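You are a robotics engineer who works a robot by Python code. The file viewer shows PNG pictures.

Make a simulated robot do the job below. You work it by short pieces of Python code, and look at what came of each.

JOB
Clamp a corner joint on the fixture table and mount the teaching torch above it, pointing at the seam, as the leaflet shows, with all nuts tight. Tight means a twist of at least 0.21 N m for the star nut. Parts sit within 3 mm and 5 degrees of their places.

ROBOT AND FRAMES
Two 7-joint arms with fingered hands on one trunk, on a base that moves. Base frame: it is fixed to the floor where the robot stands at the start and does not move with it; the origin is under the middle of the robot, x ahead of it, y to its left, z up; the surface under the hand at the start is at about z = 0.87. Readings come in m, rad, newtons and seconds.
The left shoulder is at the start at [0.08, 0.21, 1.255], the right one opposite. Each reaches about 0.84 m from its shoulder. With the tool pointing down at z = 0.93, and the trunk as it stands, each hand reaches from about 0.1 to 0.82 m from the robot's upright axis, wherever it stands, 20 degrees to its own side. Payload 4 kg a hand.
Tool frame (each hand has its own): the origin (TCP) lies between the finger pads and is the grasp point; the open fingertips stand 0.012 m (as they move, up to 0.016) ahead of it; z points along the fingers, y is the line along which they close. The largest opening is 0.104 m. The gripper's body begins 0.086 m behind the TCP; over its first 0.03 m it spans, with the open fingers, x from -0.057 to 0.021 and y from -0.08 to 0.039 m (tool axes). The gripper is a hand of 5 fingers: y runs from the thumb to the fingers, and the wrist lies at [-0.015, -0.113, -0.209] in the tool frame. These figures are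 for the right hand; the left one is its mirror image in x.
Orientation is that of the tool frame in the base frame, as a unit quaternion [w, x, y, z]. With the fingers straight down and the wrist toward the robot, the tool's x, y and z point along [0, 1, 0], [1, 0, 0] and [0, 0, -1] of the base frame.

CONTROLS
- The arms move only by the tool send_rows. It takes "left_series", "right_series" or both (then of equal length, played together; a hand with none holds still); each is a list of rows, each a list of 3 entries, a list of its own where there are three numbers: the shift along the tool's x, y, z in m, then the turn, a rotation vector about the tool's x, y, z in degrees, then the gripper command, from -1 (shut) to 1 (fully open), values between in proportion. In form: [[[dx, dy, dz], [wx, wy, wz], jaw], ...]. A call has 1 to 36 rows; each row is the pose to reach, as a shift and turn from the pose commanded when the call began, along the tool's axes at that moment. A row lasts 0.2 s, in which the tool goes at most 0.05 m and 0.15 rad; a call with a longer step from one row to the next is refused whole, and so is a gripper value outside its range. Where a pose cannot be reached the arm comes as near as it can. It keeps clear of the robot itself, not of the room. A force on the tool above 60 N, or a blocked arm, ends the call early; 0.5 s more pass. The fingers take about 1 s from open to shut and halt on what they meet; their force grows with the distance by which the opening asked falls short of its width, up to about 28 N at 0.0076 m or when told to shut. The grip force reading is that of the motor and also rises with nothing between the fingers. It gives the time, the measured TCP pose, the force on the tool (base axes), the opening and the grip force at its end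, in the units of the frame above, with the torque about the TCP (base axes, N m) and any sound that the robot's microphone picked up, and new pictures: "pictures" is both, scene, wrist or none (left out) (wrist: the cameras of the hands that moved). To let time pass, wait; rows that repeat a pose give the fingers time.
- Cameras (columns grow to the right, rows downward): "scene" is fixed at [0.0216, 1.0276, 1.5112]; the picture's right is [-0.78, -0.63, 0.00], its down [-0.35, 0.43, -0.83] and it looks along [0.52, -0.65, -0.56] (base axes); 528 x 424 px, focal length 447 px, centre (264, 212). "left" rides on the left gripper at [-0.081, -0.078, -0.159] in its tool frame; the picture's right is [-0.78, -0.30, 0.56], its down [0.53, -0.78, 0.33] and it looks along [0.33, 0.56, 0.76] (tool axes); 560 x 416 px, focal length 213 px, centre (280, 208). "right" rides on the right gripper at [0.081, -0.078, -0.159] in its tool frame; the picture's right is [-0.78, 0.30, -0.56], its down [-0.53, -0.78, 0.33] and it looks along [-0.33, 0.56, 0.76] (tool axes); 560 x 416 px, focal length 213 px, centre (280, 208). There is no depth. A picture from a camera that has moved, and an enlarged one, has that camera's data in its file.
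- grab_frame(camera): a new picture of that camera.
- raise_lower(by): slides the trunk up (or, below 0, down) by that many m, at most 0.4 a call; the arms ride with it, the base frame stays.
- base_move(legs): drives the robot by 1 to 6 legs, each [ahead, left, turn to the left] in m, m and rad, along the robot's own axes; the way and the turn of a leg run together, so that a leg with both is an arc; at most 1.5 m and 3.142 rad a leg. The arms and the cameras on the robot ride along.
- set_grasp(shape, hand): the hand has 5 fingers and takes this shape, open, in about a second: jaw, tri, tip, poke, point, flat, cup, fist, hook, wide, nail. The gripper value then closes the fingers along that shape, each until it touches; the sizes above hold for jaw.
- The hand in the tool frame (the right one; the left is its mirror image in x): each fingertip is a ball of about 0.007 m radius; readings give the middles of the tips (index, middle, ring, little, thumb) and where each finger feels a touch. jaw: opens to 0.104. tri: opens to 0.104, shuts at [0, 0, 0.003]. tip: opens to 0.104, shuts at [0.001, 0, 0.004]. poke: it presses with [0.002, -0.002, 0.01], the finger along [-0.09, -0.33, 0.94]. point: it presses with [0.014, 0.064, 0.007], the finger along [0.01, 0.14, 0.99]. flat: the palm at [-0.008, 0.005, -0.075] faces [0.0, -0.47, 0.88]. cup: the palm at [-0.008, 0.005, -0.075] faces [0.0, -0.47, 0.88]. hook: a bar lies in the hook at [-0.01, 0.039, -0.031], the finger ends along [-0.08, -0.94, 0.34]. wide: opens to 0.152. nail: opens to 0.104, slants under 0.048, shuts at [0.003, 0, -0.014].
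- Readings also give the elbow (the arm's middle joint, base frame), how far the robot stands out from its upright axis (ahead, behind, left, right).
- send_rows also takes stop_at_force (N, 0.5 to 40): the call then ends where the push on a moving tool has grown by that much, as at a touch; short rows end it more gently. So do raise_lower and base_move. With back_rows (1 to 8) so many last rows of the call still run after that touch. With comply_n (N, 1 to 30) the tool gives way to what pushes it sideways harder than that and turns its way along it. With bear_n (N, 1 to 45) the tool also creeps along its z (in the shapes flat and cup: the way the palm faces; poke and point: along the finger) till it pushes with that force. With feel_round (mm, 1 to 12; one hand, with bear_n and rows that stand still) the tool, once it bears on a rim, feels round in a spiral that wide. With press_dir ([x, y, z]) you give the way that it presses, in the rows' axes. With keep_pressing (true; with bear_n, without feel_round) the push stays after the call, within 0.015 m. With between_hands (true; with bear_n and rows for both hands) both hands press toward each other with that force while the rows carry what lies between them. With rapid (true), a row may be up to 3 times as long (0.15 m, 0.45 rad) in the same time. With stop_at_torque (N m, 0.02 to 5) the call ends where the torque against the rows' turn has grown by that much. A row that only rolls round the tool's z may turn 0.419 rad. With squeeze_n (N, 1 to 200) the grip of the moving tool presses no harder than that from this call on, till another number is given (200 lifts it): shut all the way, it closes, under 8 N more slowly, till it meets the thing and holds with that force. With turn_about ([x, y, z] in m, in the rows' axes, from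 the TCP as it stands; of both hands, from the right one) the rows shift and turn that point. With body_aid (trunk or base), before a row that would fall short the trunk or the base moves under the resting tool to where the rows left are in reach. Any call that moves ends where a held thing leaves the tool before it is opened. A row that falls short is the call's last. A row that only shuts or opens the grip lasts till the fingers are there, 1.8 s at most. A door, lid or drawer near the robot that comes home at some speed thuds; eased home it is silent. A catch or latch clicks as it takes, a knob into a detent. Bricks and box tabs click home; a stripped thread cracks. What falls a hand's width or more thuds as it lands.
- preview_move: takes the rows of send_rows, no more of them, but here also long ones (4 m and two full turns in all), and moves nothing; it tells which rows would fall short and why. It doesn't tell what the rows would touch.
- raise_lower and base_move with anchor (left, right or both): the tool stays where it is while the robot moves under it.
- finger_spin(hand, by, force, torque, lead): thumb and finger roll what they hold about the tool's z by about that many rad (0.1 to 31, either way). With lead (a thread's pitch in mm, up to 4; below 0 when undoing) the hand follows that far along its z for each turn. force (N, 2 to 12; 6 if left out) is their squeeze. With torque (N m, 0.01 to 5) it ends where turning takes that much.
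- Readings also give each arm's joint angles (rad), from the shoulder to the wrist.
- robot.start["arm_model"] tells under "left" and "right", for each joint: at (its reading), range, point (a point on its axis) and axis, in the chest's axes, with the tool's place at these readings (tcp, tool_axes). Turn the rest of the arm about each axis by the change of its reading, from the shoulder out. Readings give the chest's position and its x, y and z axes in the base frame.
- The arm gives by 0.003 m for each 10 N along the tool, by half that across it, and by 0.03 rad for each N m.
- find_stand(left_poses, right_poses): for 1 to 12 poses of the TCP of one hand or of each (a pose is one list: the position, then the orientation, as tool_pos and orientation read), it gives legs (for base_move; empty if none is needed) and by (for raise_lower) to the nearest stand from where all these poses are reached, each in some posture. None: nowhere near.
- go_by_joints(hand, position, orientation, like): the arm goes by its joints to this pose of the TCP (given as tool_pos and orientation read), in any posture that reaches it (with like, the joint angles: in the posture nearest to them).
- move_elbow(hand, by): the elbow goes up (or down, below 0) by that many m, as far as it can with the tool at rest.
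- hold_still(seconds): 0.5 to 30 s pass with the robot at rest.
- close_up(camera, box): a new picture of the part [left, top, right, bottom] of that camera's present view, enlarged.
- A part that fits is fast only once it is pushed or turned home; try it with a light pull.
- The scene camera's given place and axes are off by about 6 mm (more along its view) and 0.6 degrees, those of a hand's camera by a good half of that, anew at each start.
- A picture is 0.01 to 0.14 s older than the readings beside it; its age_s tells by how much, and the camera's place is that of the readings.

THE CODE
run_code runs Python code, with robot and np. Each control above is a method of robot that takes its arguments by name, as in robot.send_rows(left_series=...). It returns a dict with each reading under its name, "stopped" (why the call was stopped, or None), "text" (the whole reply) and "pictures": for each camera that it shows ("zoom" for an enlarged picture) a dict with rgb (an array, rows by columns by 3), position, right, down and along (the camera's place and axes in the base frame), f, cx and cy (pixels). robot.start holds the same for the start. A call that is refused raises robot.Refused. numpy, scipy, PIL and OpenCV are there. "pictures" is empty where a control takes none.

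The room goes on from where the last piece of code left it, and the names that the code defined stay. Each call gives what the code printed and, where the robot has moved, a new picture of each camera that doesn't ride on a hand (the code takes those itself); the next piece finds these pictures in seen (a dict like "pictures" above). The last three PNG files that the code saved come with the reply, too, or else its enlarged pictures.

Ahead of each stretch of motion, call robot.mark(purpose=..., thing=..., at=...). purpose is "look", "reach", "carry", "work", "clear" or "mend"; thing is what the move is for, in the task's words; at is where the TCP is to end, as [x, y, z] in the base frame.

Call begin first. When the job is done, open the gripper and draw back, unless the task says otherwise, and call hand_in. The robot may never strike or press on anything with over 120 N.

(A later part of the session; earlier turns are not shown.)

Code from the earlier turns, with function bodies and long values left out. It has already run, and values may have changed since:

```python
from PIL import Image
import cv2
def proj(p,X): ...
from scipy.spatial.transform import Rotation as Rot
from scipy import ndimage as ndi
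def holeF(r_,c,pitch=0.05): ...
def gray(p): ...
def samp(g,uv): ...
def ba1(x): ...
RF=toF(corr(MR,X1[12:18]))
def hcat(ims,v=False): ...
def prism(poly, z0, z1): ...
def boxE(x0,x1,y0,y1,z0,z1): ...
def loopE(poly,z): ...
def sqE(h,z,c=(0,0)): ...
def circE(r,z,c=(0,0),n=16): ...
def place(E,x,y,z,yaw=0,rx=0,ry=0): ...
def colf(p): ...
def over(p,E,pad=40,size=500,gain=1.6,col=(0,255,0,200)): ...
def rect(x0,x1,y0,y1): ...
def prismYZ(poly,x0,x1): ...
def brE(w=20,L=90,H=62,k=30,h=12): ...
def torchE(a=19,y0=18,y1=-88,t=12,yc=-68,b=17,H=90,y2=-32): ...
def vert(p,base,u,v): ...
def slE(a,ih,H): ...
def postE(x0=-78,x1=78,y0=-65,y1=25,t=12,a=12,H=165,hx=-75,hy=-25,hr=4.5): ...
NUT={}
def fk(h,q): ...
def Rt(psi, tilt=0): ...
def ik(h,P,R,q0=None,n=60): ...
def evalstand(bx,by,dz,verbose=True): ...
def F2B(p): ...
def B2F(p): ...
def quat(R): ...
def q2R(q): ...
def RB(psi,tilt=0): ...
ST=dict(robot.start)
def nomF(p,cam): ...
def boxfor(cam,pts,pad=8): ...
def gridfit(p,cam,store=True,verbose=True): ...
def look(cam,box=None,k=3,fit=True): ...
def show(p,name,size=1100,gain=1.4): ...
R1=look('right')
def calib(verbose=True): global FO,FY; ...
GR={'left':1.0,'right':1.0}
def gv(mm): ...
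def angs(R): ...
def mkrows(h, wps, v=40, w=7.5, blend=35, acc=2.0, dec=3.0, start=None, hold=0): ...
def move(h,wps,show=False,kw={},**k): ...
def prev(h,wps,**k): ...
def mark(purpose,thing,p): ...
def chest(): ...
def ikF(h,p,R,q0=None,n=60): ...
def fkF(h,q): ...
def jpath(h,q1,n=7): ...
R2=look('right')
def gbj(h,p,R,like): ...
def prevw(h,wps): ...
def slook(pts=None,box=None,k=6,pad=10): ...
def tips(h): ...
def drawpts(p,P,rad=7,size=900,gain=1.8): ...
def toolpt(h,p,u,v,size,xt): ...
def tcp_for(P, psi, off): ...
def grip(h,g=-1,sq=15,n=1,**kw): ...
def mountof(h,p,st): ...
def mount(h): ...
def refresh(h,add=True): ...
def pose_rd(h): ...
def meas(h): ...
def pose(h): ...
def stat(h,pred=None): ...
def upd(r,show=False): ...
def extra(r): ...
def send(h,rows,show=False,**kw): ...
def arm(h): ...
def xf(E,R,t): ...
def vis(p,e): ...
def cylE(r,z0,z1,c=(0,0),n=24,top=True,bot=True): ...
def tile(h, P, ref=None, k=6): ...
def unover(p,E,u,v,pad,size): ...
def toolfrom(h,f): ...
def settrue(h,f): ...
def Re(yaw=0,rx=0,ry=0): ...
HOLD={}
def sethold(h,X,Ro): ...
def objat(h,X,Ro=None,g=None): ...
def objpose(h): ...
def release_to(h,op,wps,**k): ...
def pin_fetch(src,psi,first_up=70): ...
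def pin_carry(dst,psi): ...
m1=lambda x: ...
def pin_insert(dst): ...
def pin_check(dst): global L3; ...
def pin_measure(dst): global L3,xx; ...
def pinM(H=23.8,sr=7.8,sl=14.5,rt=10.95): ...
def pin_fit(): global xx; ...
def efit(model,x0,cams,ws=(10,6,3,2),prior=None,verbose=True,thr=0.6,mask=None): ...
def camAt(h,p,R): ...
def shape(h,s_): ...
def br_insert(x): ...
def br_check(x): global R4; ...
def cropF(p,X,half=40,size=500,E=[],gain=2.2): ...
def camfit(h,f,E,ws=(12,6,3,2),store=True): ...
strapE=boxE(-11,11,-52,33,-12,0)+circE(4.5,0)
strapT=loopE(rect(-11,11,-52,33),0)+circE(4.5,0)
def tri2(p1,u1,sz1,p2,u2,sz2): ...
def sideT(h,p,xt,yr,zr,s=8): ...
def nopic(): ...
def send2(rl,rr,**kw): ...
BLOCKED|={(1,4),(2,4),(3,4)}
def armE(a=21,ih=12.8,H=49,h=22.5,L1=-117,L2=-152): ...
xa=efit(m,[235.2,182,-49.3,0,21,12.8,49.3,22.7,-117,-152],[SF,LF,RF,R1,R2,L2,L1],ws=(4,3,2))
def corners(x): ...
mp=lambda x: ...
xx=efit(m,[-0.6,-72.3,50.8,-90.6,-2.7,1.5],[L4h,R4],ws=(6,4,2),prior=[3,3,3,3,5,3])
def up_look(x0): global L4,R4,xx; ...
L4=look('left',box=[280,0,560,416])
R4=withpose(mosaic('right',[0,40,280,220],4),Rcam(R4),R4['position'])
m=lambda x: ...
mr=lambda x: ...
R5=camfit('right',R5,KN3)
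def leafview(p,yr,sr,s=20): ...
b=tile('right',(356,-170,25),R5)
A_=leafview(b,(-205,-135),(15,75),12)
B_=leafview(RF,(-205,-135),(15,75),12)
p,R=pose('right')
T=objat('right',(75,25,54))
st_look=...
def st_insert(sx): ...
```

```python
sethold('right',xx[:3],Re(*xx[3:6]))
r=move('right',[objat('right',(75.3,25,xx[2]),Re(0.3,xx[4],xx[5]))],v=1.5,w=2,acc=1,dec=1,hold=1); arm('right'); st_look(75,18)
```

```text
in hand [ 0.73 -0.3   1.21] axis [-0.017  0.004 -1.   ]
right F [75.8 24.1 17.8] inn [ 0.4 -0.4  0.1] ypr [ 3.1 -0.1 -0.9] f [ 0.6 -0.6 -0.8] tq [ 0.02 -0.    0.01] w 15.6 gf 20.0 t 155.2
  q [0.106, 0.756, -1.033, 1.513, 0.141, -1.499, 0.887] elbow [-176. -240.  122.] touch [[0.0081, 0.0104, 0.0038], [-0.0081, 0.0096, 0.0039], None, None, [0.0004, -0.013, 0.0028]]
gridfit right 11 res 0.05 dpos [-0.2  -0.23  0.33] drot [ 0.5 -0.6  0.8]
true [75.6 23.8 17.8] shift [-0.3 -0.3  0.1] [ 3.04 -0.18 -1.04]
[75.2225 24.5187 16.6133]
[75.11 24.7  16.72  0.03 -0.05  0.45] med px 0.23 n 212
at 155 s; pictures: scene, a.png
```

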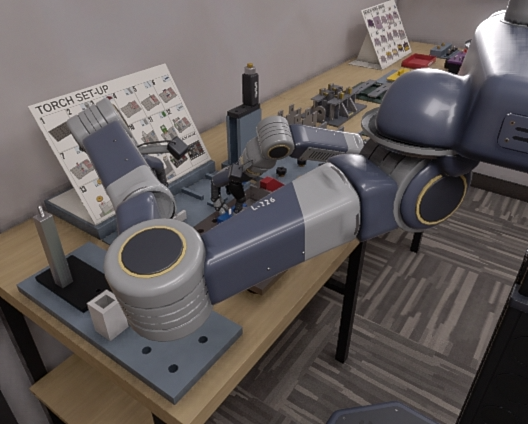

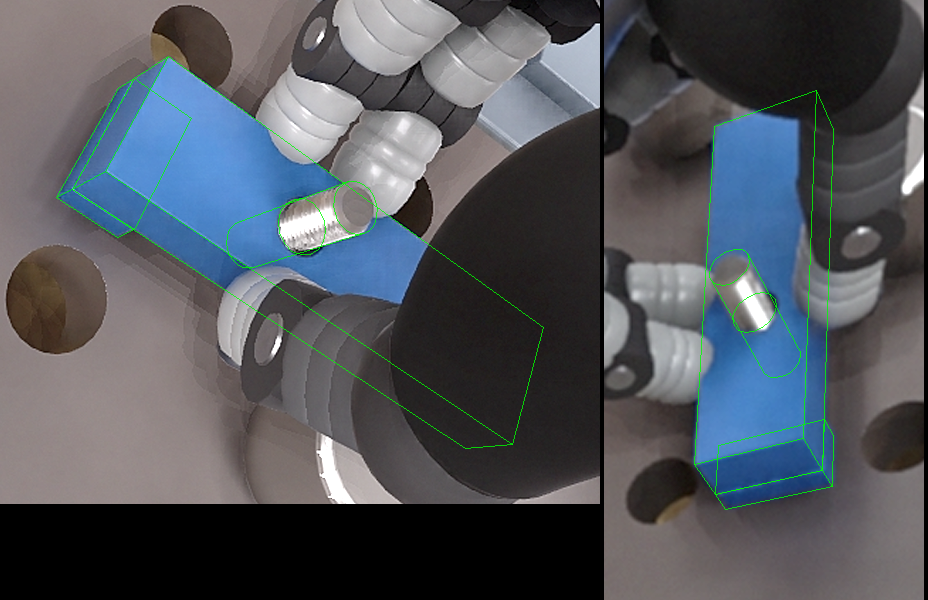

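```python
p,_=pose('right'); P=np.array([200,-155.5,-28.6])
mark('reach','second blue strap',P)
release_to('right',34,[((p[0],p[1],80),0),((P[0],P[1],75),0),(P+[0,0,18],0)],blend=[25,35],dec=3)
R5=look('right',box=[0,60,400,416],fit=False); R5=camfit('right',R5,place(strapT,200,-162,-28.2)+place(armE(*xa[4:]),*xa[:4])+sum([circE(8,0,holeF(0,c)[:2]*1000) for c in (5,6)],[])+[e for e in boxE(325.3,450,-215,215,-54,-22.6) if e[0][0]<326 and e[1][0]<326 and e[0][2]>-30 and e[1][2]>-30]); settrue('right',R5)
r=move('right',[(P,0)],v=8,acc=1,dec=2,hold=1,kw=dict(stop_at_force=8))
grip('right',-1,16); arm('right')
p,R=pose('right'); sethold('right',(200,-162,-28.2),np.eye(3))
T=objat('right',(-75,25,53))
mark('carry','second blue strap',objat('right',(-75,25,18))[0])
if ST['right_grip_width']>0.012:
    r=move('right',[((p[0],p[1],105),None),((T[0][0],T[0][1],105),T[1]),T],blend=[45,35],v=35); arm('right')
    st_look(-75,54)
```

```text
right F [ 200.4 -155.7  -10.8] inn [ 0.9 -0.5 -0.5] ypr [0.1 0.1 0. ] f [ 0.7 -0.5  0. ] tq [0.   0.02 0.01] w 33.0 gf 0.1 t 159.1
[-0.65  0.06 -0.03 -0.1   0.1  -0.05] med px 0.35 n 382
true [ 201.  -155.5  -11.6] shift [ 0.6  0.2 -0.8] [0.33 0.31 0.11]
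right F [ 199.7 -155.2  -27.7] inn [-0.7  0.6  1.8] ypr [-0.1  0.1 -0. ] f [-0.1  0.1  0. ] tq [ 0.02 -0.01  0.  ] w 33.0 gf 0.1 t 160.3
right F [ 199.4 -155.3  -27.8] inn [-0.6 -0.1 -0.1] ypr [-0.2  0.2 -0. ] f [0.2 0.  0.3] tq [0. 0. 0.] w 16.9 gf 16.0 t 161.8
  q [0.391, 0.808, -0.89, 1.134, 0.333, -1.094, 0.449] elbow [-186. -294.  132.] touch [[0.008, 0.009, 0.004], [-0.0088, 0.0082, 0.0026], None, None, [0.0005, -0.0129, 0.0029]]
in hand [-6.75  0.65  0.45] axis [-0.     0.003 -1.   ]
right F [-75.5  31.7  54.6] inn [ 0.3 -0.1  2.4] ypr [-0.1  0.1  0. ] f [ 0.2  0.1 -2. ] tq [0.05 0.01 0.02] w 15.6 gf 16.6 t 165.8
  q [0.169, 0.82, -1.417, 1.991, 0.206, -1.904, 1.367] elbow [-163. -256.  140.] touch [[0.0079, 0.0089, 0.0039], [-0.0092, 0.01, 0.0044], None, None, [0.0004, -0.0117, 0.0026]]
gridfit right 17 res 0.06 dpos [0.46 0.31 0.4 ] drot [-0.2 -0.2  1. ]
true [-75.4  32.   55.6] shift [0.1 0.3 0.9] [ 0.13 -0.02  0.12]
[-74.7369  25.2951  55.1011]
[-77.1   24.75  54.22   1.01   5.22   1.31] med px 0.36 n 288
at 166 s; pictures: scene, a.png
```

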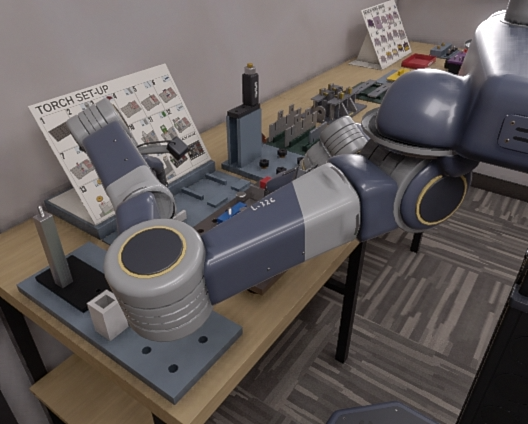

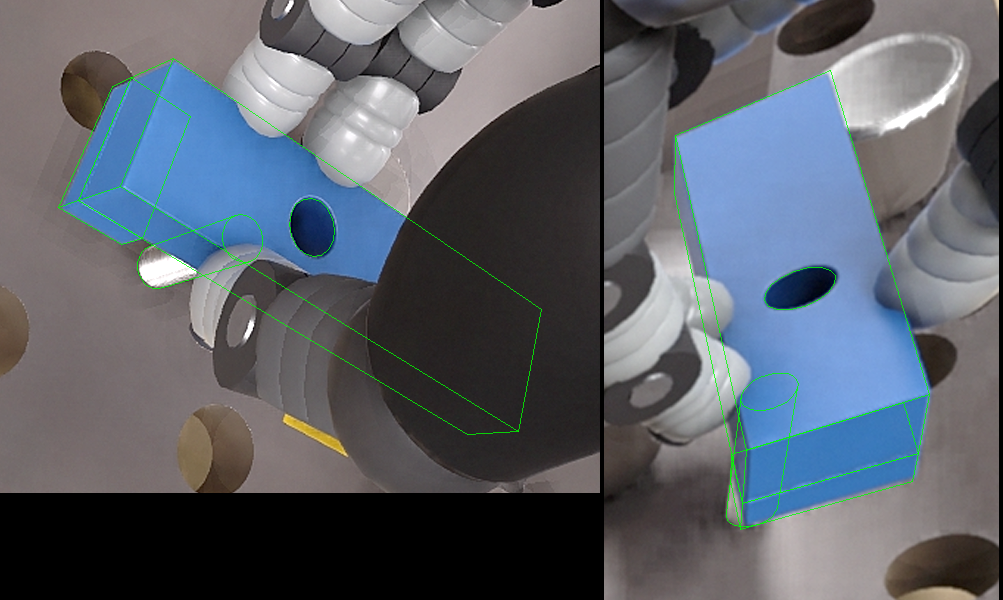

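```python
sethold('right',xx[:3],Re(*xx[3:6]))
wp=[objat('right',(-75,25,49),Re(-0.7,-0.7)),objat('right',(-75,25,16.8),Re(-0.7,-0.7))]
mark('work','second blue strap onto its stud',wp[-1][0])
r=move('right',wp,v=4,w=2.5,blend=1.5,acc=1,dec=3,hold=2,kw=dict(stop_at_force=6)); arm('right'); st_look(-75,18)
```

```text
in hand [-7.29 -1.72  1.33] axis [-0.088  0.024 -0.996]
right F [-73.   32.6  18.2] inn [0.2 0.4 1.6] ypr [-1.7  1.3 -5.7] f [0.  0.7 0.6] tq [ 0.03 -0.   -0.01] w 15.5 gf 15.4 t 168.9
  q [0.117, 0.799, -1.506, 1.874, 0.129, -1.902, 1.415] elbow [-161. -245.  137.] touch [[0.0084, 0.0092, 0.0045], [-0.0094, 0.0106, 0.0038], None, None, [0.0001, -0.0121, 0.0028]]
gridfit right 17 res 0.05 dpos [-0.53 -1.26 -0.08] drot [-0.8  0.   0.1]
true [-73.   31.5  18.3] shift [-0.  -1.1  0.1] [-1.89  1.33 -5.7 ]
[-74.9578  24.1487  17.6848]
[-74.84  24.18  17.34  -1.09  -0.03  -0.38] med px 0.41 n 238
at 169 s; pictures: scene, a.png
```

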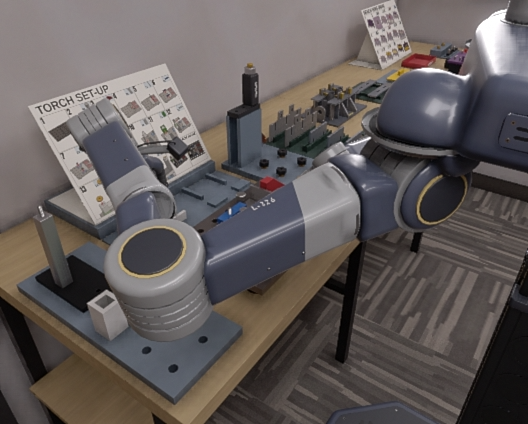

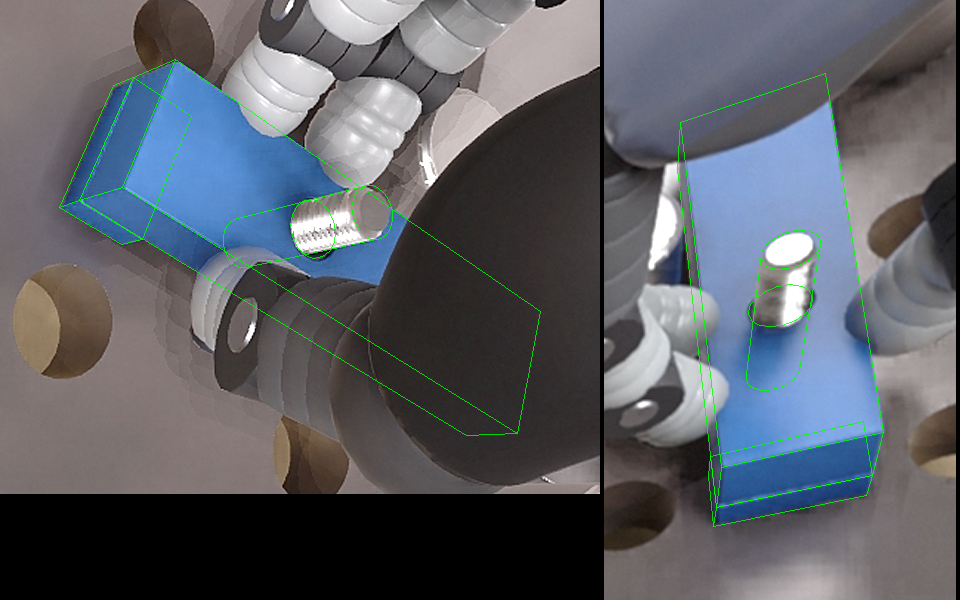

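```python
BLOCKED|={(0,2),(4,2)} - {(0,2),(4,2)}
sethold('right',xx[:3],Re(*xx[3:6]))
rows=mkrows('right',[objat('right',(-75,24.8,17.2),Re(0.6,xx[4],xx[5]))],v=1.5,w=2,acc=1,dec=1)
T=objat('right',(-75,24.8,17.2),Re(0.6,xx[4],xx[5]))
g=gv(31); last=rows[-1]; rows.append([last[0],last[1],g]); GR['right']=g
# nut lobe angles
def starpoly(n=48,ro=16,ri=13): 
    a=np.arange(n)*2*np.pi/n; r_=ri+(ro-ri)*(0.5+0.5*np.cos(6*a))**1.3; return list(zip(r_*np.cos(a),r_*np.sin(a)))
starT=loopE(starpoly(),0)+circE(4.2,0)
m=lambda x: place(starT,*x[:4]); NA={}
for k,a0 in dict(A=0,B=-12,C=-20,D=2,E=-2).items(): NA[k]=efit(m,[*NUT[k][:2],-13.8,a0],[RF,R2],ws=(4,2),prior=[1,1,.3,10],thr=0.4)
psi=NA['B'][3]+30; P=np.r_[NA['B'][:2],55]
p0,R0=pose('right')
r2=mkrows('right',[((T[0][0],T[0][1],105),T[1]),((P[0]-20,P[1]+20,105),psi),(P,psi)],blend=[35,40])
mark('reach','star nut',(*P[:2],-17))
r=send('right',rows+r2); arm('right')
shape('right','tip')
R5=look('right'); show(R5,'a.png')
```

```text
in hand [-7.21 -1.61  1.67] axis [-0.099  0.017 -0.995]
[ 195.67 -288.45  -13.91   -0.86] med px 0.18 n 106
[ 127.2  -276.9   -13.92  -13.76] med px 0.22 n 118
[ 190.9  -379.65  -13.78  -21.89] med px 0.22 n 85
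[ 111.47 -365.59  -13.94    2.78] med px 0.21 n 105
[  39.41 -367.76  -13.97   -1.72] med px 0.25 n 106
right F [ 128.  -276.1   55.5] inn [1.6 1.7 0.9] ypr [16.3 -0.1 -0.1] f [-0.1 -0.8 -0.8] tq [-0.02  0.    0.02] w 30.8 gf 0.0 t 174.4
  q [1.026, 1.148, -1.384, 1.461, 1.072, -1.052, 0.086] elbow [-246. -443.  221.] touch None
right F [ 128.4 -275.6   55.7] inn [0.7 0.9 0.5] ypr [16.4 -0.1 -0.1] f [-0.2 -0.4  0.6] tq [ 0.01 -0.03 -0.02] w 97.2 gf 0.0 t 175.3
[[0.0014, 0.0569, 0.0033], [-0.0091, -0.0039, -0.0448], [-0.0246, -0.0062, -0.0556], [-0.0361, -0.0087, -0.0609], [-0.0002, -0.0588, 0.0022]]
gridfit: too few 2
at 186 s; pictures: scene, a.png
```

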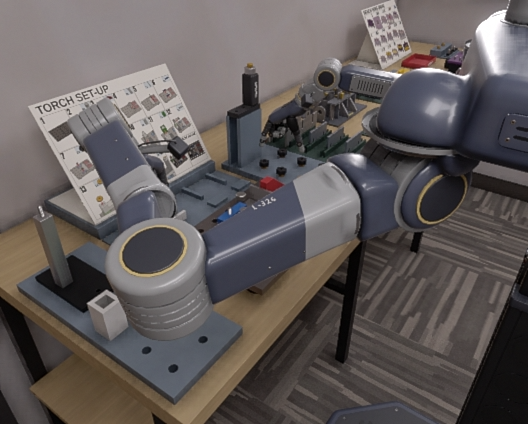

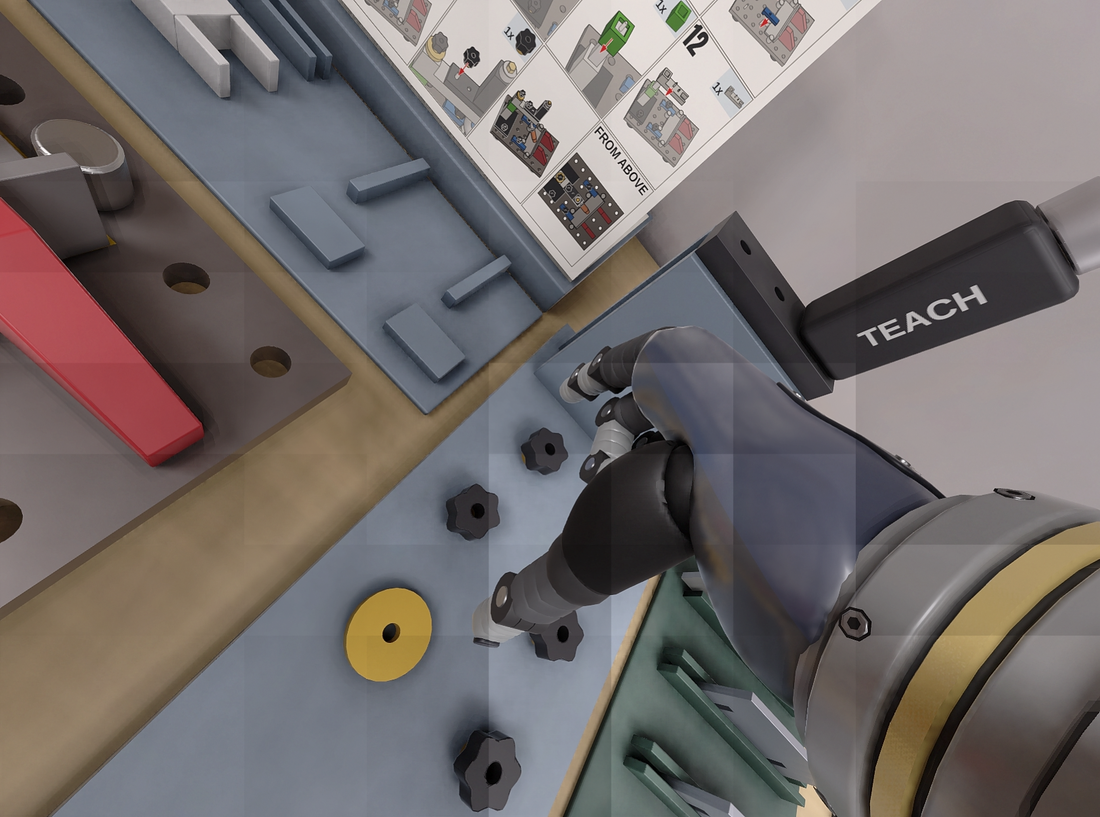

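```python
washT=circE(21,0,n=24)+circE(4.4,0)
LEFTN=set('ABCDE')
def trayE(): return sum([place(starT,*NA[k]) for k in LEFTN],[])+(place(washT,55.3,-286.35,-28.15) if WASH else [])
WASH=True
R5=camfit('right',R5,trayE()+sum([circE(8,0,holeF(0,c)[:2]*1000) for c in (5,6)],[]),ws=(6,3,2)); settrue('right',R5)
def straps_check(ref,h='left',sxs=(75,-75)):
    ims=[]; m=lambda x: place(strapE+boxE(-11,11,21,33,-18,-12),*x[:6])
    for sx in sxs:
        a=tile(h,(sx,15,12),ref,k=3.5); x=efit(m,[sx,25,17.3,0,0,0],[a],ws=(10,5,3,2),prior=[1,1,.3,5,.3,.3]); ims.append(over(a,m(x),size=400))
    return hcat(ims)
i1=straps_check(L4)
P=tcp_for((*NA['B'][:2],-16),psi,(0.5,0,0))
r=move('right',[(P+[0,0,25],psi,gv(42)),(P,psi)],v=20,blend=8,hold=1); print(ST['right_fingertips'])
R5=look('right',box=[93,139,373,347],fit=False); R5=camfit('right',R5,trayE(),ws=(8,4,2)); settrue('right',R5); print(tips('right').round(1))
hcat([i1,drawpts(R5,tips('right'),size=600)]).save('a.png')
```

```text
[-0.2  -1.11  0.91  0.01 -0.02  0.07] med px 0.18 n 316
true [ 128.5 -275.    54.9] shift [ 0.1  0.6 -0.8] [16.42 -0.26 -0.16]
[74.46 26.29 17.27  0.15 -0.08 -0.13] med px 0.24 n 102
[-74.95  25.39  17.21   1.44  -0.01   0.11] med px 0.22 n 165
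right F [ 127.2 -277.9  -16.2] inn [-0.4 -1.1 -0.4] ypr [16.3  0.   0.1] f [ 0.9 -0.9 -0.2] tq [-0.01  0.04 -0.02] w 42.8 gf 0.2 t 193.9
[[0.0001, 0.0272, 0.0042], [-0.0092, -0.0042, -0.0476], [-0.0252, -0.0069, -0.0542], [-0.0357, -0.0087, -0.0623], [0.0003, -0.03, 0.0027]]
[-0.97 -0.42 -0.18  0.05  0.04  0.  ] med px 0.24 n 218
true [ 127.5 -277.8  -16.7] shift [ 0.3  0.1 -0.5] [16.37  0.19 -0.01]
[[ 153.6 -270.   -20.8]
 [ 125.9 -287.8   30.9]
 [ 127.8 -303.9   37.5]
 [ 129.  -314.5   45.6]
 [  98.6 -285.9  -19.5]]
at 194 s; pictures: scene, a.png
```

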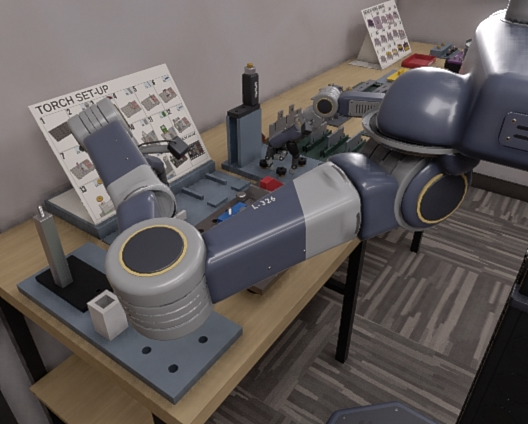

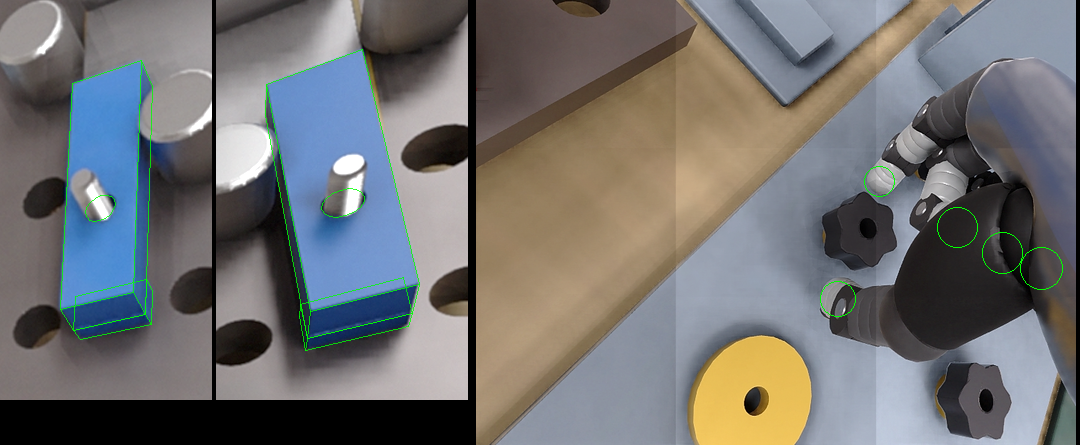

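```python
grip('right',-1,10); arm('right')
p,R=pose('right'); sethold('right',(*NA['B'][:2],-13.9),np.eye(3)); LEFTN.discard('B')
T=objat('right',(75,25,62),Re(-psi))
mark('carry','star nut',objat('right',(75,25,52),Re(-psi))[0])
def nutE(): return starT+[e for e in prism(starpoly(24),-14,0) if e[0][2]==-14 and e[1][2]==-14]+cylE(10,-22.4,-14,top=False)
def nut_look(c,yaw0,useL=True,ref=None,box=[0,60,400,416]):
    global R4,xx
    R4=look('right',box=box); settrue('right',R4); X,Ro=objpose('right'); print(X)
    cams=[tile('right',X-[0,0,8],R4)]
    if useL: cams.append(tile('left',X-[0,0,10],L4 if ref is None else ref))
    m=lambda x: place(nutE(),*x[:6])
    xx=efit(m,[*X,yaw0,0,0],cams,ws=(16,10,5,3,2),prior=[3,3,2,8,4,4],thr=0.35); E=m(xx); hcat([over(c_,E+circE(4,c[2],c[:2]),size=600,gain=2.5) for c_ in cams]).save('a.png')
if ST['right_grip_width']>0.018:
    r=move('right',[((p[0],p[1],100),None),((T[0][0],T[0][1],100),T[1]),T],blend=[45,25],v=35); arm('right')
    nut_look((75,25,31.5),-30)
```

```text
right F [ 127.2 -278.2  -16.4] inn [-0.4 -0.8  0.5] ypr [16.4  0.1  0. ] f [ 0.1 -0.2  0.3] tq [-0.02 -0.01 -0.02] w 23.2 gf 9.5 t 195.4
  q [1.042, 1.023, -1.473, 1.368, 1.004, -0.897, 0.019] elbow [-263. -432.  186.] touch [[-0.0006, 0.0136, 0.0046], None, None, None, [-0.0004, -0.0163, 0.0025]]
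in hand [ 1.24  0.32 -2.55] axis [ 0.001  0.003 -1.   ]
right F [74.8 23.5 59.7] inn [ 0.3 -0.6  0.5] ypr [0.  0.2 0. ] f [ 0.6  0.3 -0.2] tq [-0.02  0.   -0.02] w 22.4 gf 9.9 t 199.8
  q [0.229, 1.18, -1.452, 1.564, 0.55, -1.487, 1.281] elbow [-108. -284.  228.] touch [[0.0001, 0.015, 0.0036], None, None, None, [-0.0009, -0.0155, 0.0029]]
gridfit right 14 res 0.04 dpos [ 0.23  0.55 -0.48] drot [ 0.6 -0.   0.1]
true [74.9 23.7 59.4] shift [ 0.1  0.2 -0.3] [-0.12  0.32 -0.04]
[75.2412 24.9282 61.9797]
[ 74.47  24.13  60.84 -28.71  -0.32  -0.91] med px 0.49 n 187
at 200 s; pictures: scene, a.png
```

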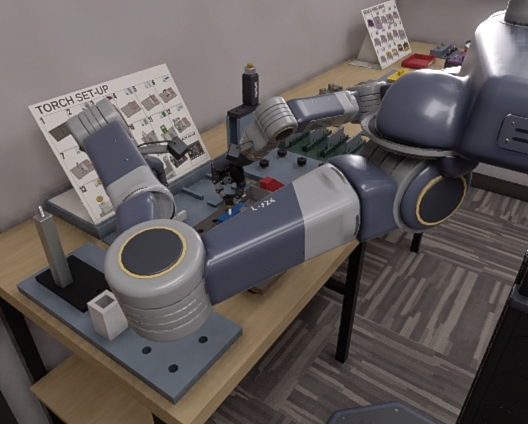

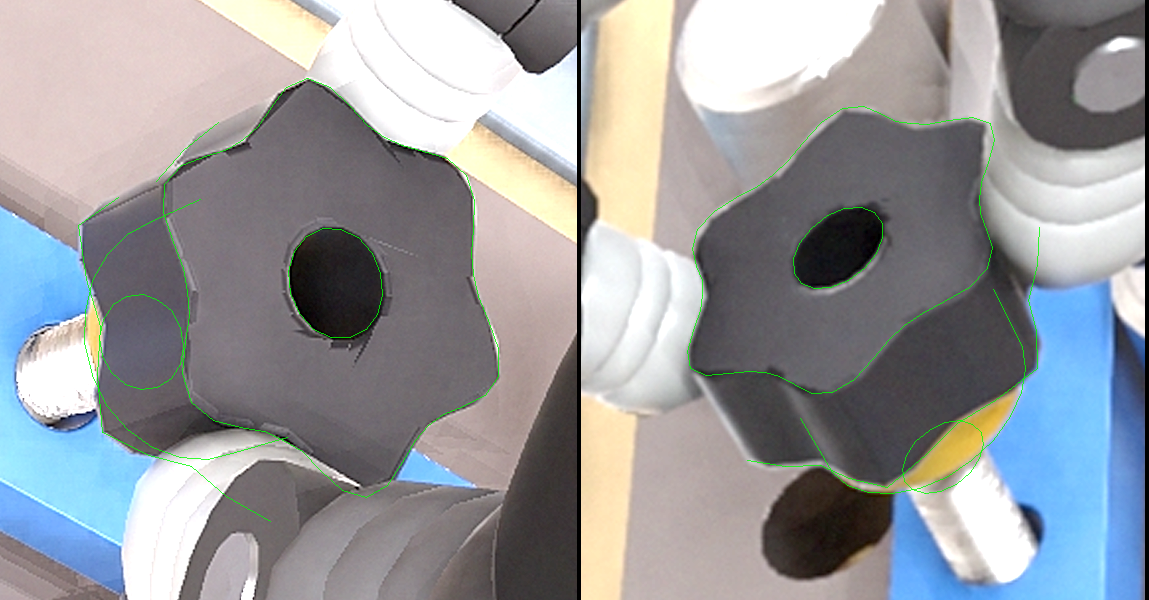

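```python
def lref(box=[280,0,560,416]):
    global L4
    L4=look('left',box=box); settrue('left',L4)
lref(); nut_look((75,25,31.5),-30)
a=tile('left',(-75,125,15),L4); b=tile('left',(-75,25,25),L4)
m=lambda x: place(circE(x[1],0)+cylE(x[2],-13,-1,top=False,bot=False),-75,25,x[0]); xs=efit(m,[31.5,3.3,3.9],[b],ws=(5,3,2),prior=[2,1,1])
m2=lambda x: place(circE(x[1],0)+cylE(x[2],-20,-1,top=False,bot=False),-75,125,x[0]); xs2=efit(m2,[25.5,3.3,3.9],[a],ws=(5,3,2),prior=[2,1,1])
def pitch(p,c,z0,z1):
    d=np.array(p['position'])[:2]*1000-c; d/=np.linalg.norm(d); zz=np.arange(z0,z1,0.05); o=[]
    for ang in(-50,-25,0,25,50):
        dd=(Re(ang)@np.r_[d,0])[:2]; I=samp(p['rgb'].mean(2),proj(p,np.c_[np.tile(c+3.9*dd,(len(zz),1)),zz]/1000)); I=I-ndi.gaussian_filter1d(I,20)
        ps=np.arange(0.7,2.2,0.01); A=[abs((I*np.hanning(len(I))*np.exp(2j*np.pi*zz/q)).sum()) for q in ps]; o.append((round(ps[np.argmax(A)],2),round(max(A))))
    return o
print(pitch(a,np.array([-75,125]),2,23),pitch(R1,np.array([-75,125]),2,23)); 
hcat([over(a,m2(xs2)),over(b,m(xs))]).save('b.png')
```

```text
gridfit left 19 res 0.04 dpos [-0.7   0.04 -0.69] drot [ 1.2  0.1 -2.4]
true [ 81.5 234.5 137.6] shift [ 0.4 -0.2  0.6] [-60.27  -0.1   -0.  ]
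gridfit right 14 res 0.04 dpos [ 0.22  0.55 -0.47] drot [ 0.6 -0.1  0.1]
true [74.9 23.7 59.4] shift [-0.  0.  0.] [-0.12  0.32 -0.03]
[75.2382 24.9286 61.9889]
[ 74.09  24.46  61.56 -28.71  -0.16  -0.57] med px 0.47 n 188
[32.61  3.05  3.89] med px 0.11 n 24
[26.4   3.04  3.92] med px 0.11 n 27
[(np.float64(2.2), 111), (np.float64(1.98), 67), (np.float64(2.2), 132), (np.float64(2.2), 298), (np.float64(1.27), 118)] [(np.float64(1.28), 98), (np.float64(2.18), 33), (np.float64(1.55), 35), (np.float64(2.08), 52), (np.float64(1.52), 73)]
at 200 s; pictures: a.png, b.png
```

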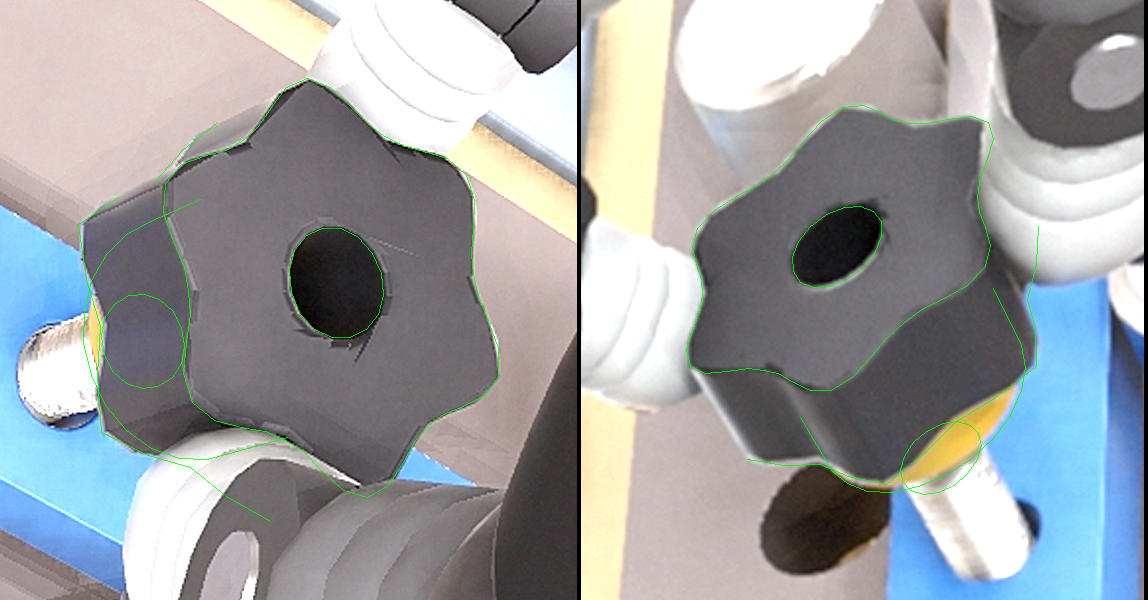

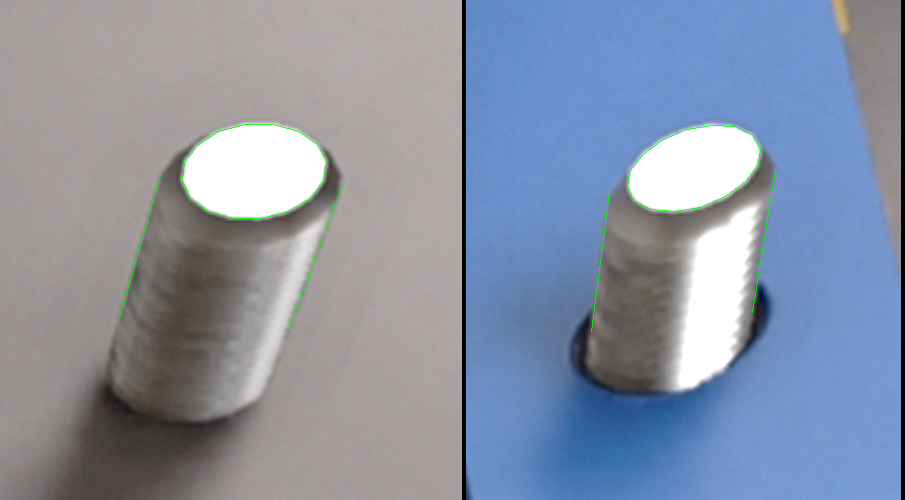

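```python
sethold('right',xx[:3],Re(-28.7,xx[4]*.5,xx[5]*.5)); Rn=Re(-28.7)
wp=[objat('right',(75,25,58),Rn),objat('right',(75,25,46),Rn)]
mark('work','star nut onto the stud',objat('right',(75,25,40),Rn)[0])
r=move('right',wp,v=1.2,blend=1,acc=1,dec=1,hold=1,kw=dict(stop_at_force=2.5)); arm('right')
nut_look((75,25,32.5),-28.7)
```

```text
in hand [ 0.77 -0.83 -2.12] axis [ 0.003  0.002 -1.   ]
right F [76.  24.3 43.5] inn [ 0.3  0.1 -0.7] ypr [-0.1  0.   0.3] f [0.3 0.4 0.4] tq [ 0.03 -0.02 -0.02] w 22.8 gf 10.1 t 203.2
  q [0.23, 1.148, -1.468, 1.541, 0.527, -1.454, 1.283] elbow [-111. -281.  221.] touch [[0.0001, 0.0142, 0.004], None, None, None, [-0.0005, -0.0159, 0.002]]
gridfit right 12 res 0.05 dpos [-0.73 -0.3   0.51] drot [-0.4 -1.3 -1.2]
true [75.9 24.7 43.7] shift [-0.   0.4  0.2] [-0.15 -0.07  0.32]
[75.1026 25.4195 45.8184]
[ 75.05  25.44  45.72 -28.77   0.04  -0.76] med px 0.46 n 192
at 203 s; pictures: scene, a.png
```

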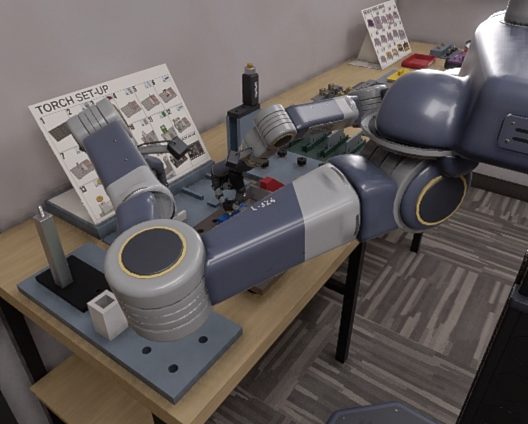

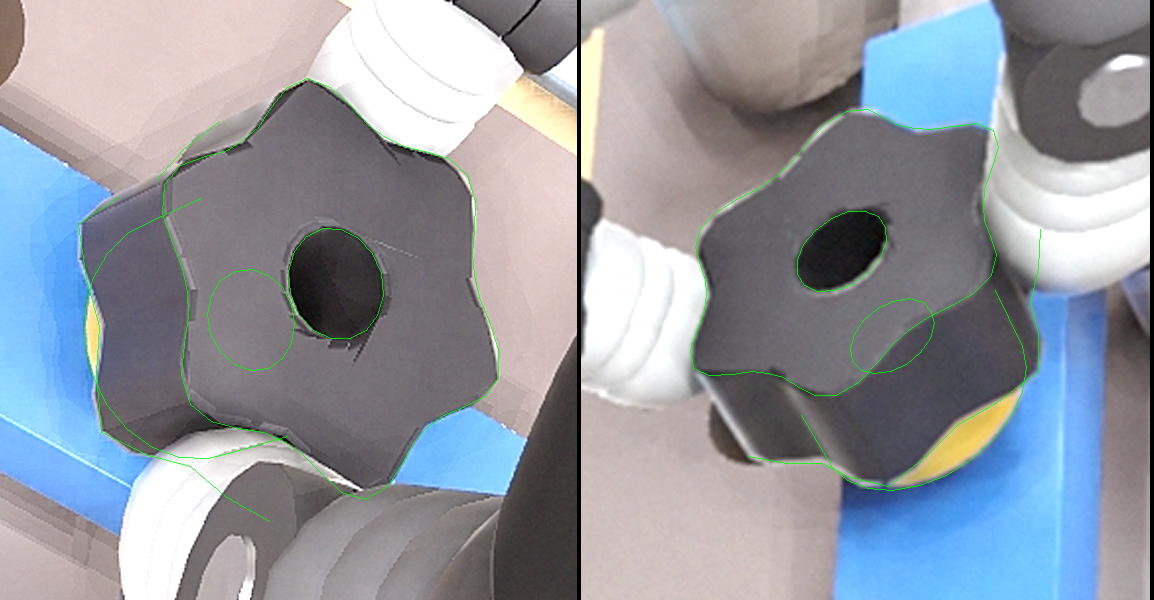

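```python
sethold('right',xx[:3],Re(-28.7,0,-0.3))
wp=[objat('right',(75,25.1,39),Rn)]
r=move('right',wp,v=0.8,acc=1,dec=1,hold=1,kw=dict(stop_at_force=2.0)); arm('right')
nut_look((75,25,32.5),-28.7)
```

```text
in hand [ 0.79 -0.89 -2.02] axis [ 0.008 -0.006 -1.   ]
STOPPED stopped in row 5 (right hand): the force on the tool changed by as much as was asked; the commanded pose now lies on the row's line, as far along as the tool got
  | stopped in row 5 (right hand): the force on the tool changed by as much as was asked; the commanded pose now lies on the row's line, as far along as the tool got
right F [76.6 25.  41.6]  ypr [-0.2 -0.   0.3] f [-0.3 -0.3 -0.8] tq [-0.03  0.01  0.01] w 23.0 gf 10.2 t 204.8
  q [0.23, 1.143, -1.47, 1.539, 0.522, -1.449, 1.285] elbow [-114. -281.  220.] touch [[-0.0002, 0.0138, 0.0047], None, None, None, [-0.0012, -0.0158, 0.0034]]
gridfit right 12 res 0.05 dpos [ 0.56 -0.88 -0.23] drot [ 1.1  0.9 -0.1]
true [76.1 24.4 41.4] shift [-0.5 -0.6 -0.2] [-0.18 -0.1   0.31]
[75.2604 25.1595 43.4422]
[ 75.18  24.97  43.36 -28.88  -0.14  -0.75] med px 0.45 n 195
at 205 s; pictures: scene, a.png
```

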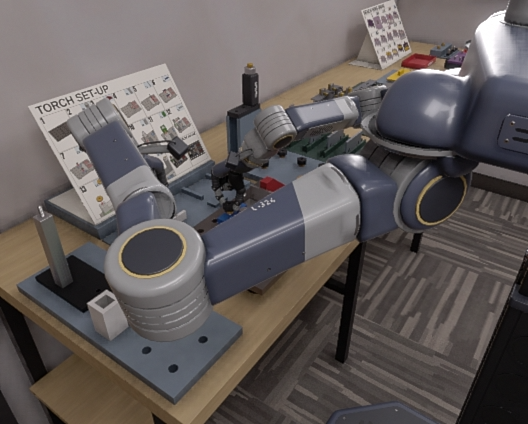

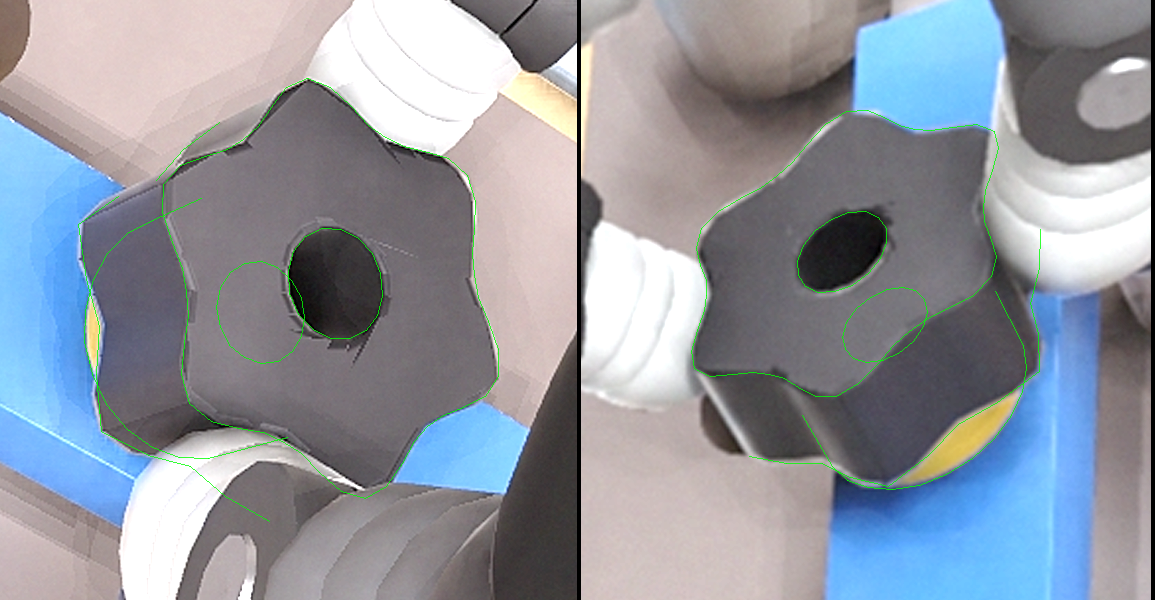

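```python
def spin(h,by,**k):
    r=upd(robot.finger_spin(hand=h,by=by,**k)); extra(r); print({k_:v for k_,v in r.items() if not k_.startswith(('left_','right_')) and k_ not in('text','pictures','chest axes','chest position','stands out','trunk travel left (down, up)','robot x, y, heading')}); stat(h); GR[h]=gv(ST[h+'_grip_width']*1000); return r
mark('work','star nut: run down and tighten',(76,24.4,38))
r=spin('right',6.3,lead=1.25,torque=0.32,force=6)
def nut_z(c,z0,ref=None,h='right',box=[0,60,400,416],cams=None):
    global R4,xn
    if cams is None:
        R4=look(h,box=box); settrue(h,R4); cams=[tile(h,(*c,z0-8),R4)]
    m=lambda x: place(nutE(),*x[:6]); best=[]
    mh=lambda x: place(circE(4.2,0),*x[:3]); x3=efit(mh,[*c,z0],cams,ws=(16,8,4,2),prior=[.1,.1,3],thr=0.35,verbose=False)
    for y0 in range(0,60,5):
        E=place(starT,*x3,y0); sc=0
        for p in cams:
            g=gray(p); G=np.hypot(*np.gradient(np.sqrt(g))); G=ndi.gaussian_filter(G,1.5); sc+=np.sqrt(samp(G,proj(p,np.array([e[0] for e in E])/1000))).sum()
        best.append((sc,y0))
    xn=efit(m,[*x3,max(best)[1],0,0],cams,ws=(5,3,2),prior=[.15,.15,2,8,2,2],thr=0.35); return hcat([over(p,m(xn),size=400,gain=2.5) for p in cams])
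hcat([nut_z((75,25),42.5),straps_check(L4,sxs=(75,))]).save('a.png')
```

```text
| fingers rolled: 6.336 strokes: 10
{'stopped': None, 't': 225.3, 'fingers rolled': 6.336, 'strokes': 10}
right F [76.3 25.2 41.3]  ypr [-0.2 -0.   0.3] f [ 1.  -0.7  0.9] tq [-0.02 -0.04  0.03] w 28.9 gf 0.0 t 225.3
gridfit right 12 res 0.04 dpos [ 0.39 -0.97 -0.2 ] drot [1.3 0.7 0.2]
true [75.8 24.6 41.1] shift [-0.6 -0.6 -0.2] [-0.14 -0.09  0.32]
[75.09 25.04 41.81 25.71 -0.64  0.04] med px 0.49 n 123
[74.51 24.96 17.34  0.47 -0.09 -0.01] med px 0.4 n 78
at 225 s; pictures: scene, a.png
```

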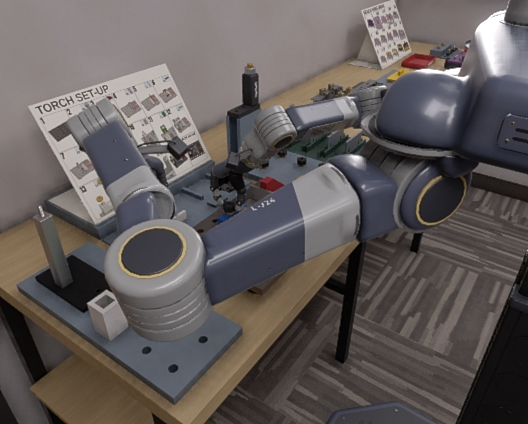

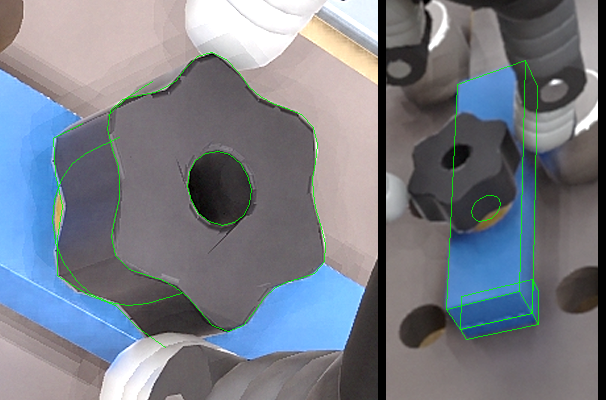

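```python
r=spin('right',18,lead=1.25,torque=0.32,force=6)
lref(); hcat([nut_z((75,25),40),straps_check(L4,sxs=(75,))]).save('a.png')
```

```text
STOPPED the twist at the wrist rose to the torque asked for
  | fingers rolled: 10.489 strokes: 15 stopped: the twist at the wrist rose to the torque asked for
{'stopped': 'the twist at the wrist rose to the torque asked for', 't': 273.2, 'fingers rolled': 10.489, 'strokes': 15}
right F [76.7 25.5 39.1]  ypr [-17.4  -0.6   0.1] f [ 0.2  0.2 -0.1] tq [-0.03  0.02  0.  ] w 36.9 gf 0.0 t 273.2
gridfit left 19 res 0.03 dpos [-0.6   0.06 -0.58] drot [ 1.2  0.3 -2.5]
true [ 81.6 234.7 137.5] shift [ 0.1  0.1 -0.1] [-60.28  -0.11  -0.01]
gridfit right 11 res 0.05 dpos [-0.64  0.12 -0.8 ] drot [-0.2 -0.8 -0.4]
true [76.3 25.7 38.5] shift [-0.4  0.2 -0.6] [-17.4   -0.64   0.12]
[75.1  24.98 39.65 14.92 -0.72  0.67] med px 0.43 n 123
[74.72 25.07 17.29  0.58 -0.04 -0.05] med px 0.43 n 83
at 273 s; pictures: scene, a.png
```

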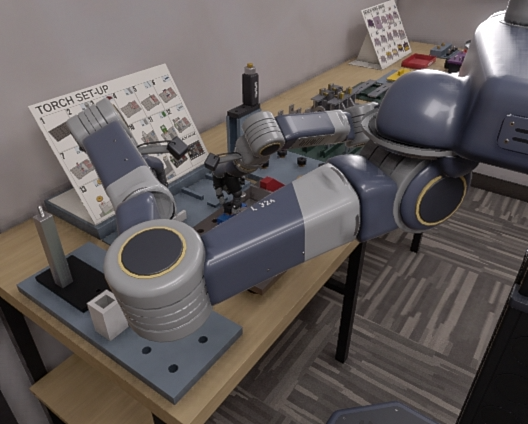

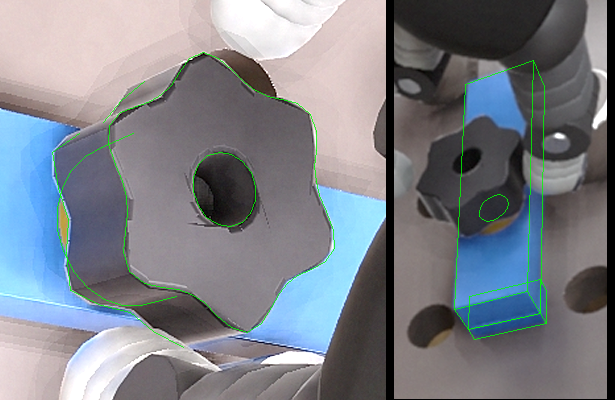

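```python
def nut_fetch(k,psi,via,zup=105,pre=None):
    global R5
    p,R=pose('right'); P=tcp_for((*NA[k][:2],-16),psi,(0.0,1.0,0))
    mark('reach','star nut',P)
    wps=(pre if pre is not None else [((p[0],p[1],max(zup,p[2]+45)),None,gv(42))])+via+[((P[0],P[1],70),psi,gv(42)),(P,psi)]
    move('right',wps,blend=35,dec=4,hold=1); arm('right')
    R5=look('right',box=[93,139,373,347],fit=False); R5=camfit('right',R5,trayE(),ws=(10,5,2),store=False); settrue('right',R5)
    p,R=pose('right'); off=R.T@(np.r_[NA[k][:2],-13.9]-p); print('nut in tool',off.round(1))
    if abs(off[0])>1.6 or abs(off[2]+2.3)>2.2: move('right',[(P,psi)],v=3,acc=1,dec=1,hold=1)
    grip('right',-1,10); arm('right'); sethold('right',(*NA[k][:2],-13.9),Re(NA[k][3])); LEFTN.discard(k)
    t,Rr=HOLD['right']; HOLD['right']=(np.array([t[0]*0.5,-0.8,t[2]]),Rr)
def nut_carry(c,ztop,psi2,zup,via=[]):
    p,R=pose('right'); dpsi=psi2-angs(R)[0]; Ro=Re(dpsi)@objpose('right')[1]
    T=objat('right',(*c,ztop+22.4+7),Ro); mark('carry','star nut',objat('right',(*c,ztop+11),Ro)[0])
    move('right',[((p[0],p[1],min(zup,110)),None)]+via+[((T[0][0],T[0][1],zup),T[1]),T],blend=[45]+[45]*len(via)+[25],v=35); arm('right')
    return Rot.from_matrix(Ro).as_euler('xyz',degrees=True)[2]
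calib(False)
nut_fetch('E',NA['E'][3]+30,[((50,-250,105),20)])
if ST['right_grip_width']>0.018:
    yw=nut_carry((-75,25),32.5,28,110); lref(); nut_look((-75,25,32.5),yw)
```

```text
right F [  38.9 -368.1  -16.6] inn [ 0.8  0.3 -1.1] ypr [28.2  0.   0. ] f [0.3 0.3 0.3] tq [-0.   -0.02  0.02] w 40.6 gf 0.0 t 277.5
  q [1.396, 0.862, -1.325, 1.447, 1.204, -1.134, -0.641] elbow [-351. -426.  149.] touch None
[ 0.53  0.5   0.28 -0.04  0.09 -0.08] med px 0.21 n 164
true [  39.4 -368.4  -17.2] shift [ 0.5 -0.3 -0.6] [28.24  0.19  0.03]
nut in tool [ 0.5  0.3 -3.3]
right F [  39.3 -368.1  -17.2] inn [-0.1  0.5  0. ] ypr [28.2  0.1  0. ] f [ 0.2 -0.  -0. ] tq [ 0.    0.01 -0.01] w 28.6 gf 9.8 t 279.0
  q [1.398, 0.862, -1.325, 1.447, 1.204, -1.134, -0.641] elbow [-351. -426.  149.] touch [[0.0003, 0.0157, 0.0033], None, None, None, [-0.0002, -0.0158, 0.003]]
in hand [ 0.3   0.27 -3.29] axis [ 0.001  0.003 -1.   ]
right F [-74.7  26.1  58.3] inn [-1.   1.7 -0.6] ypr [28.1  0.1  0. ] f [ 0.3 -0.  -1.3] tq [-0.01 -0.01  0.01] w 26.5 gf 4.3 t 283.4
  q [0.457, 0.909, -1.55, 2.084, 0.436, -1.525, 0.949] elbow [-168. -322.  164.] touch [[-0.0013, 0.0153, 0.0038], None, None, None, [-0.0013, -0.0167, 0.0025]]
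gridfit left 19 res 0.04 dpos [-0.33  0.15 -0.51] drot [ 1.1  0.3 -2.3]
true [ 81.7 234.6 138.4] shift [ 0.3 -0.2  0.1] [-60.23  -0.11  -0.02]
gridfit right 16 res 0.05 dpos [ 0.27 -0.73  0.56] drot [-0.7  0.7 -0.5]
true [-75.3  26.4  58.3] shift [-0.6  0.4 -0. ] [28.06  0.14 -0.08]
[-76.1268  26.1981  61.6107]
[-74.88  22.63  61.35   5.69   3.22   0.78] med px 0.5 n 191
at 283 s; pictures: scene, a.png
```

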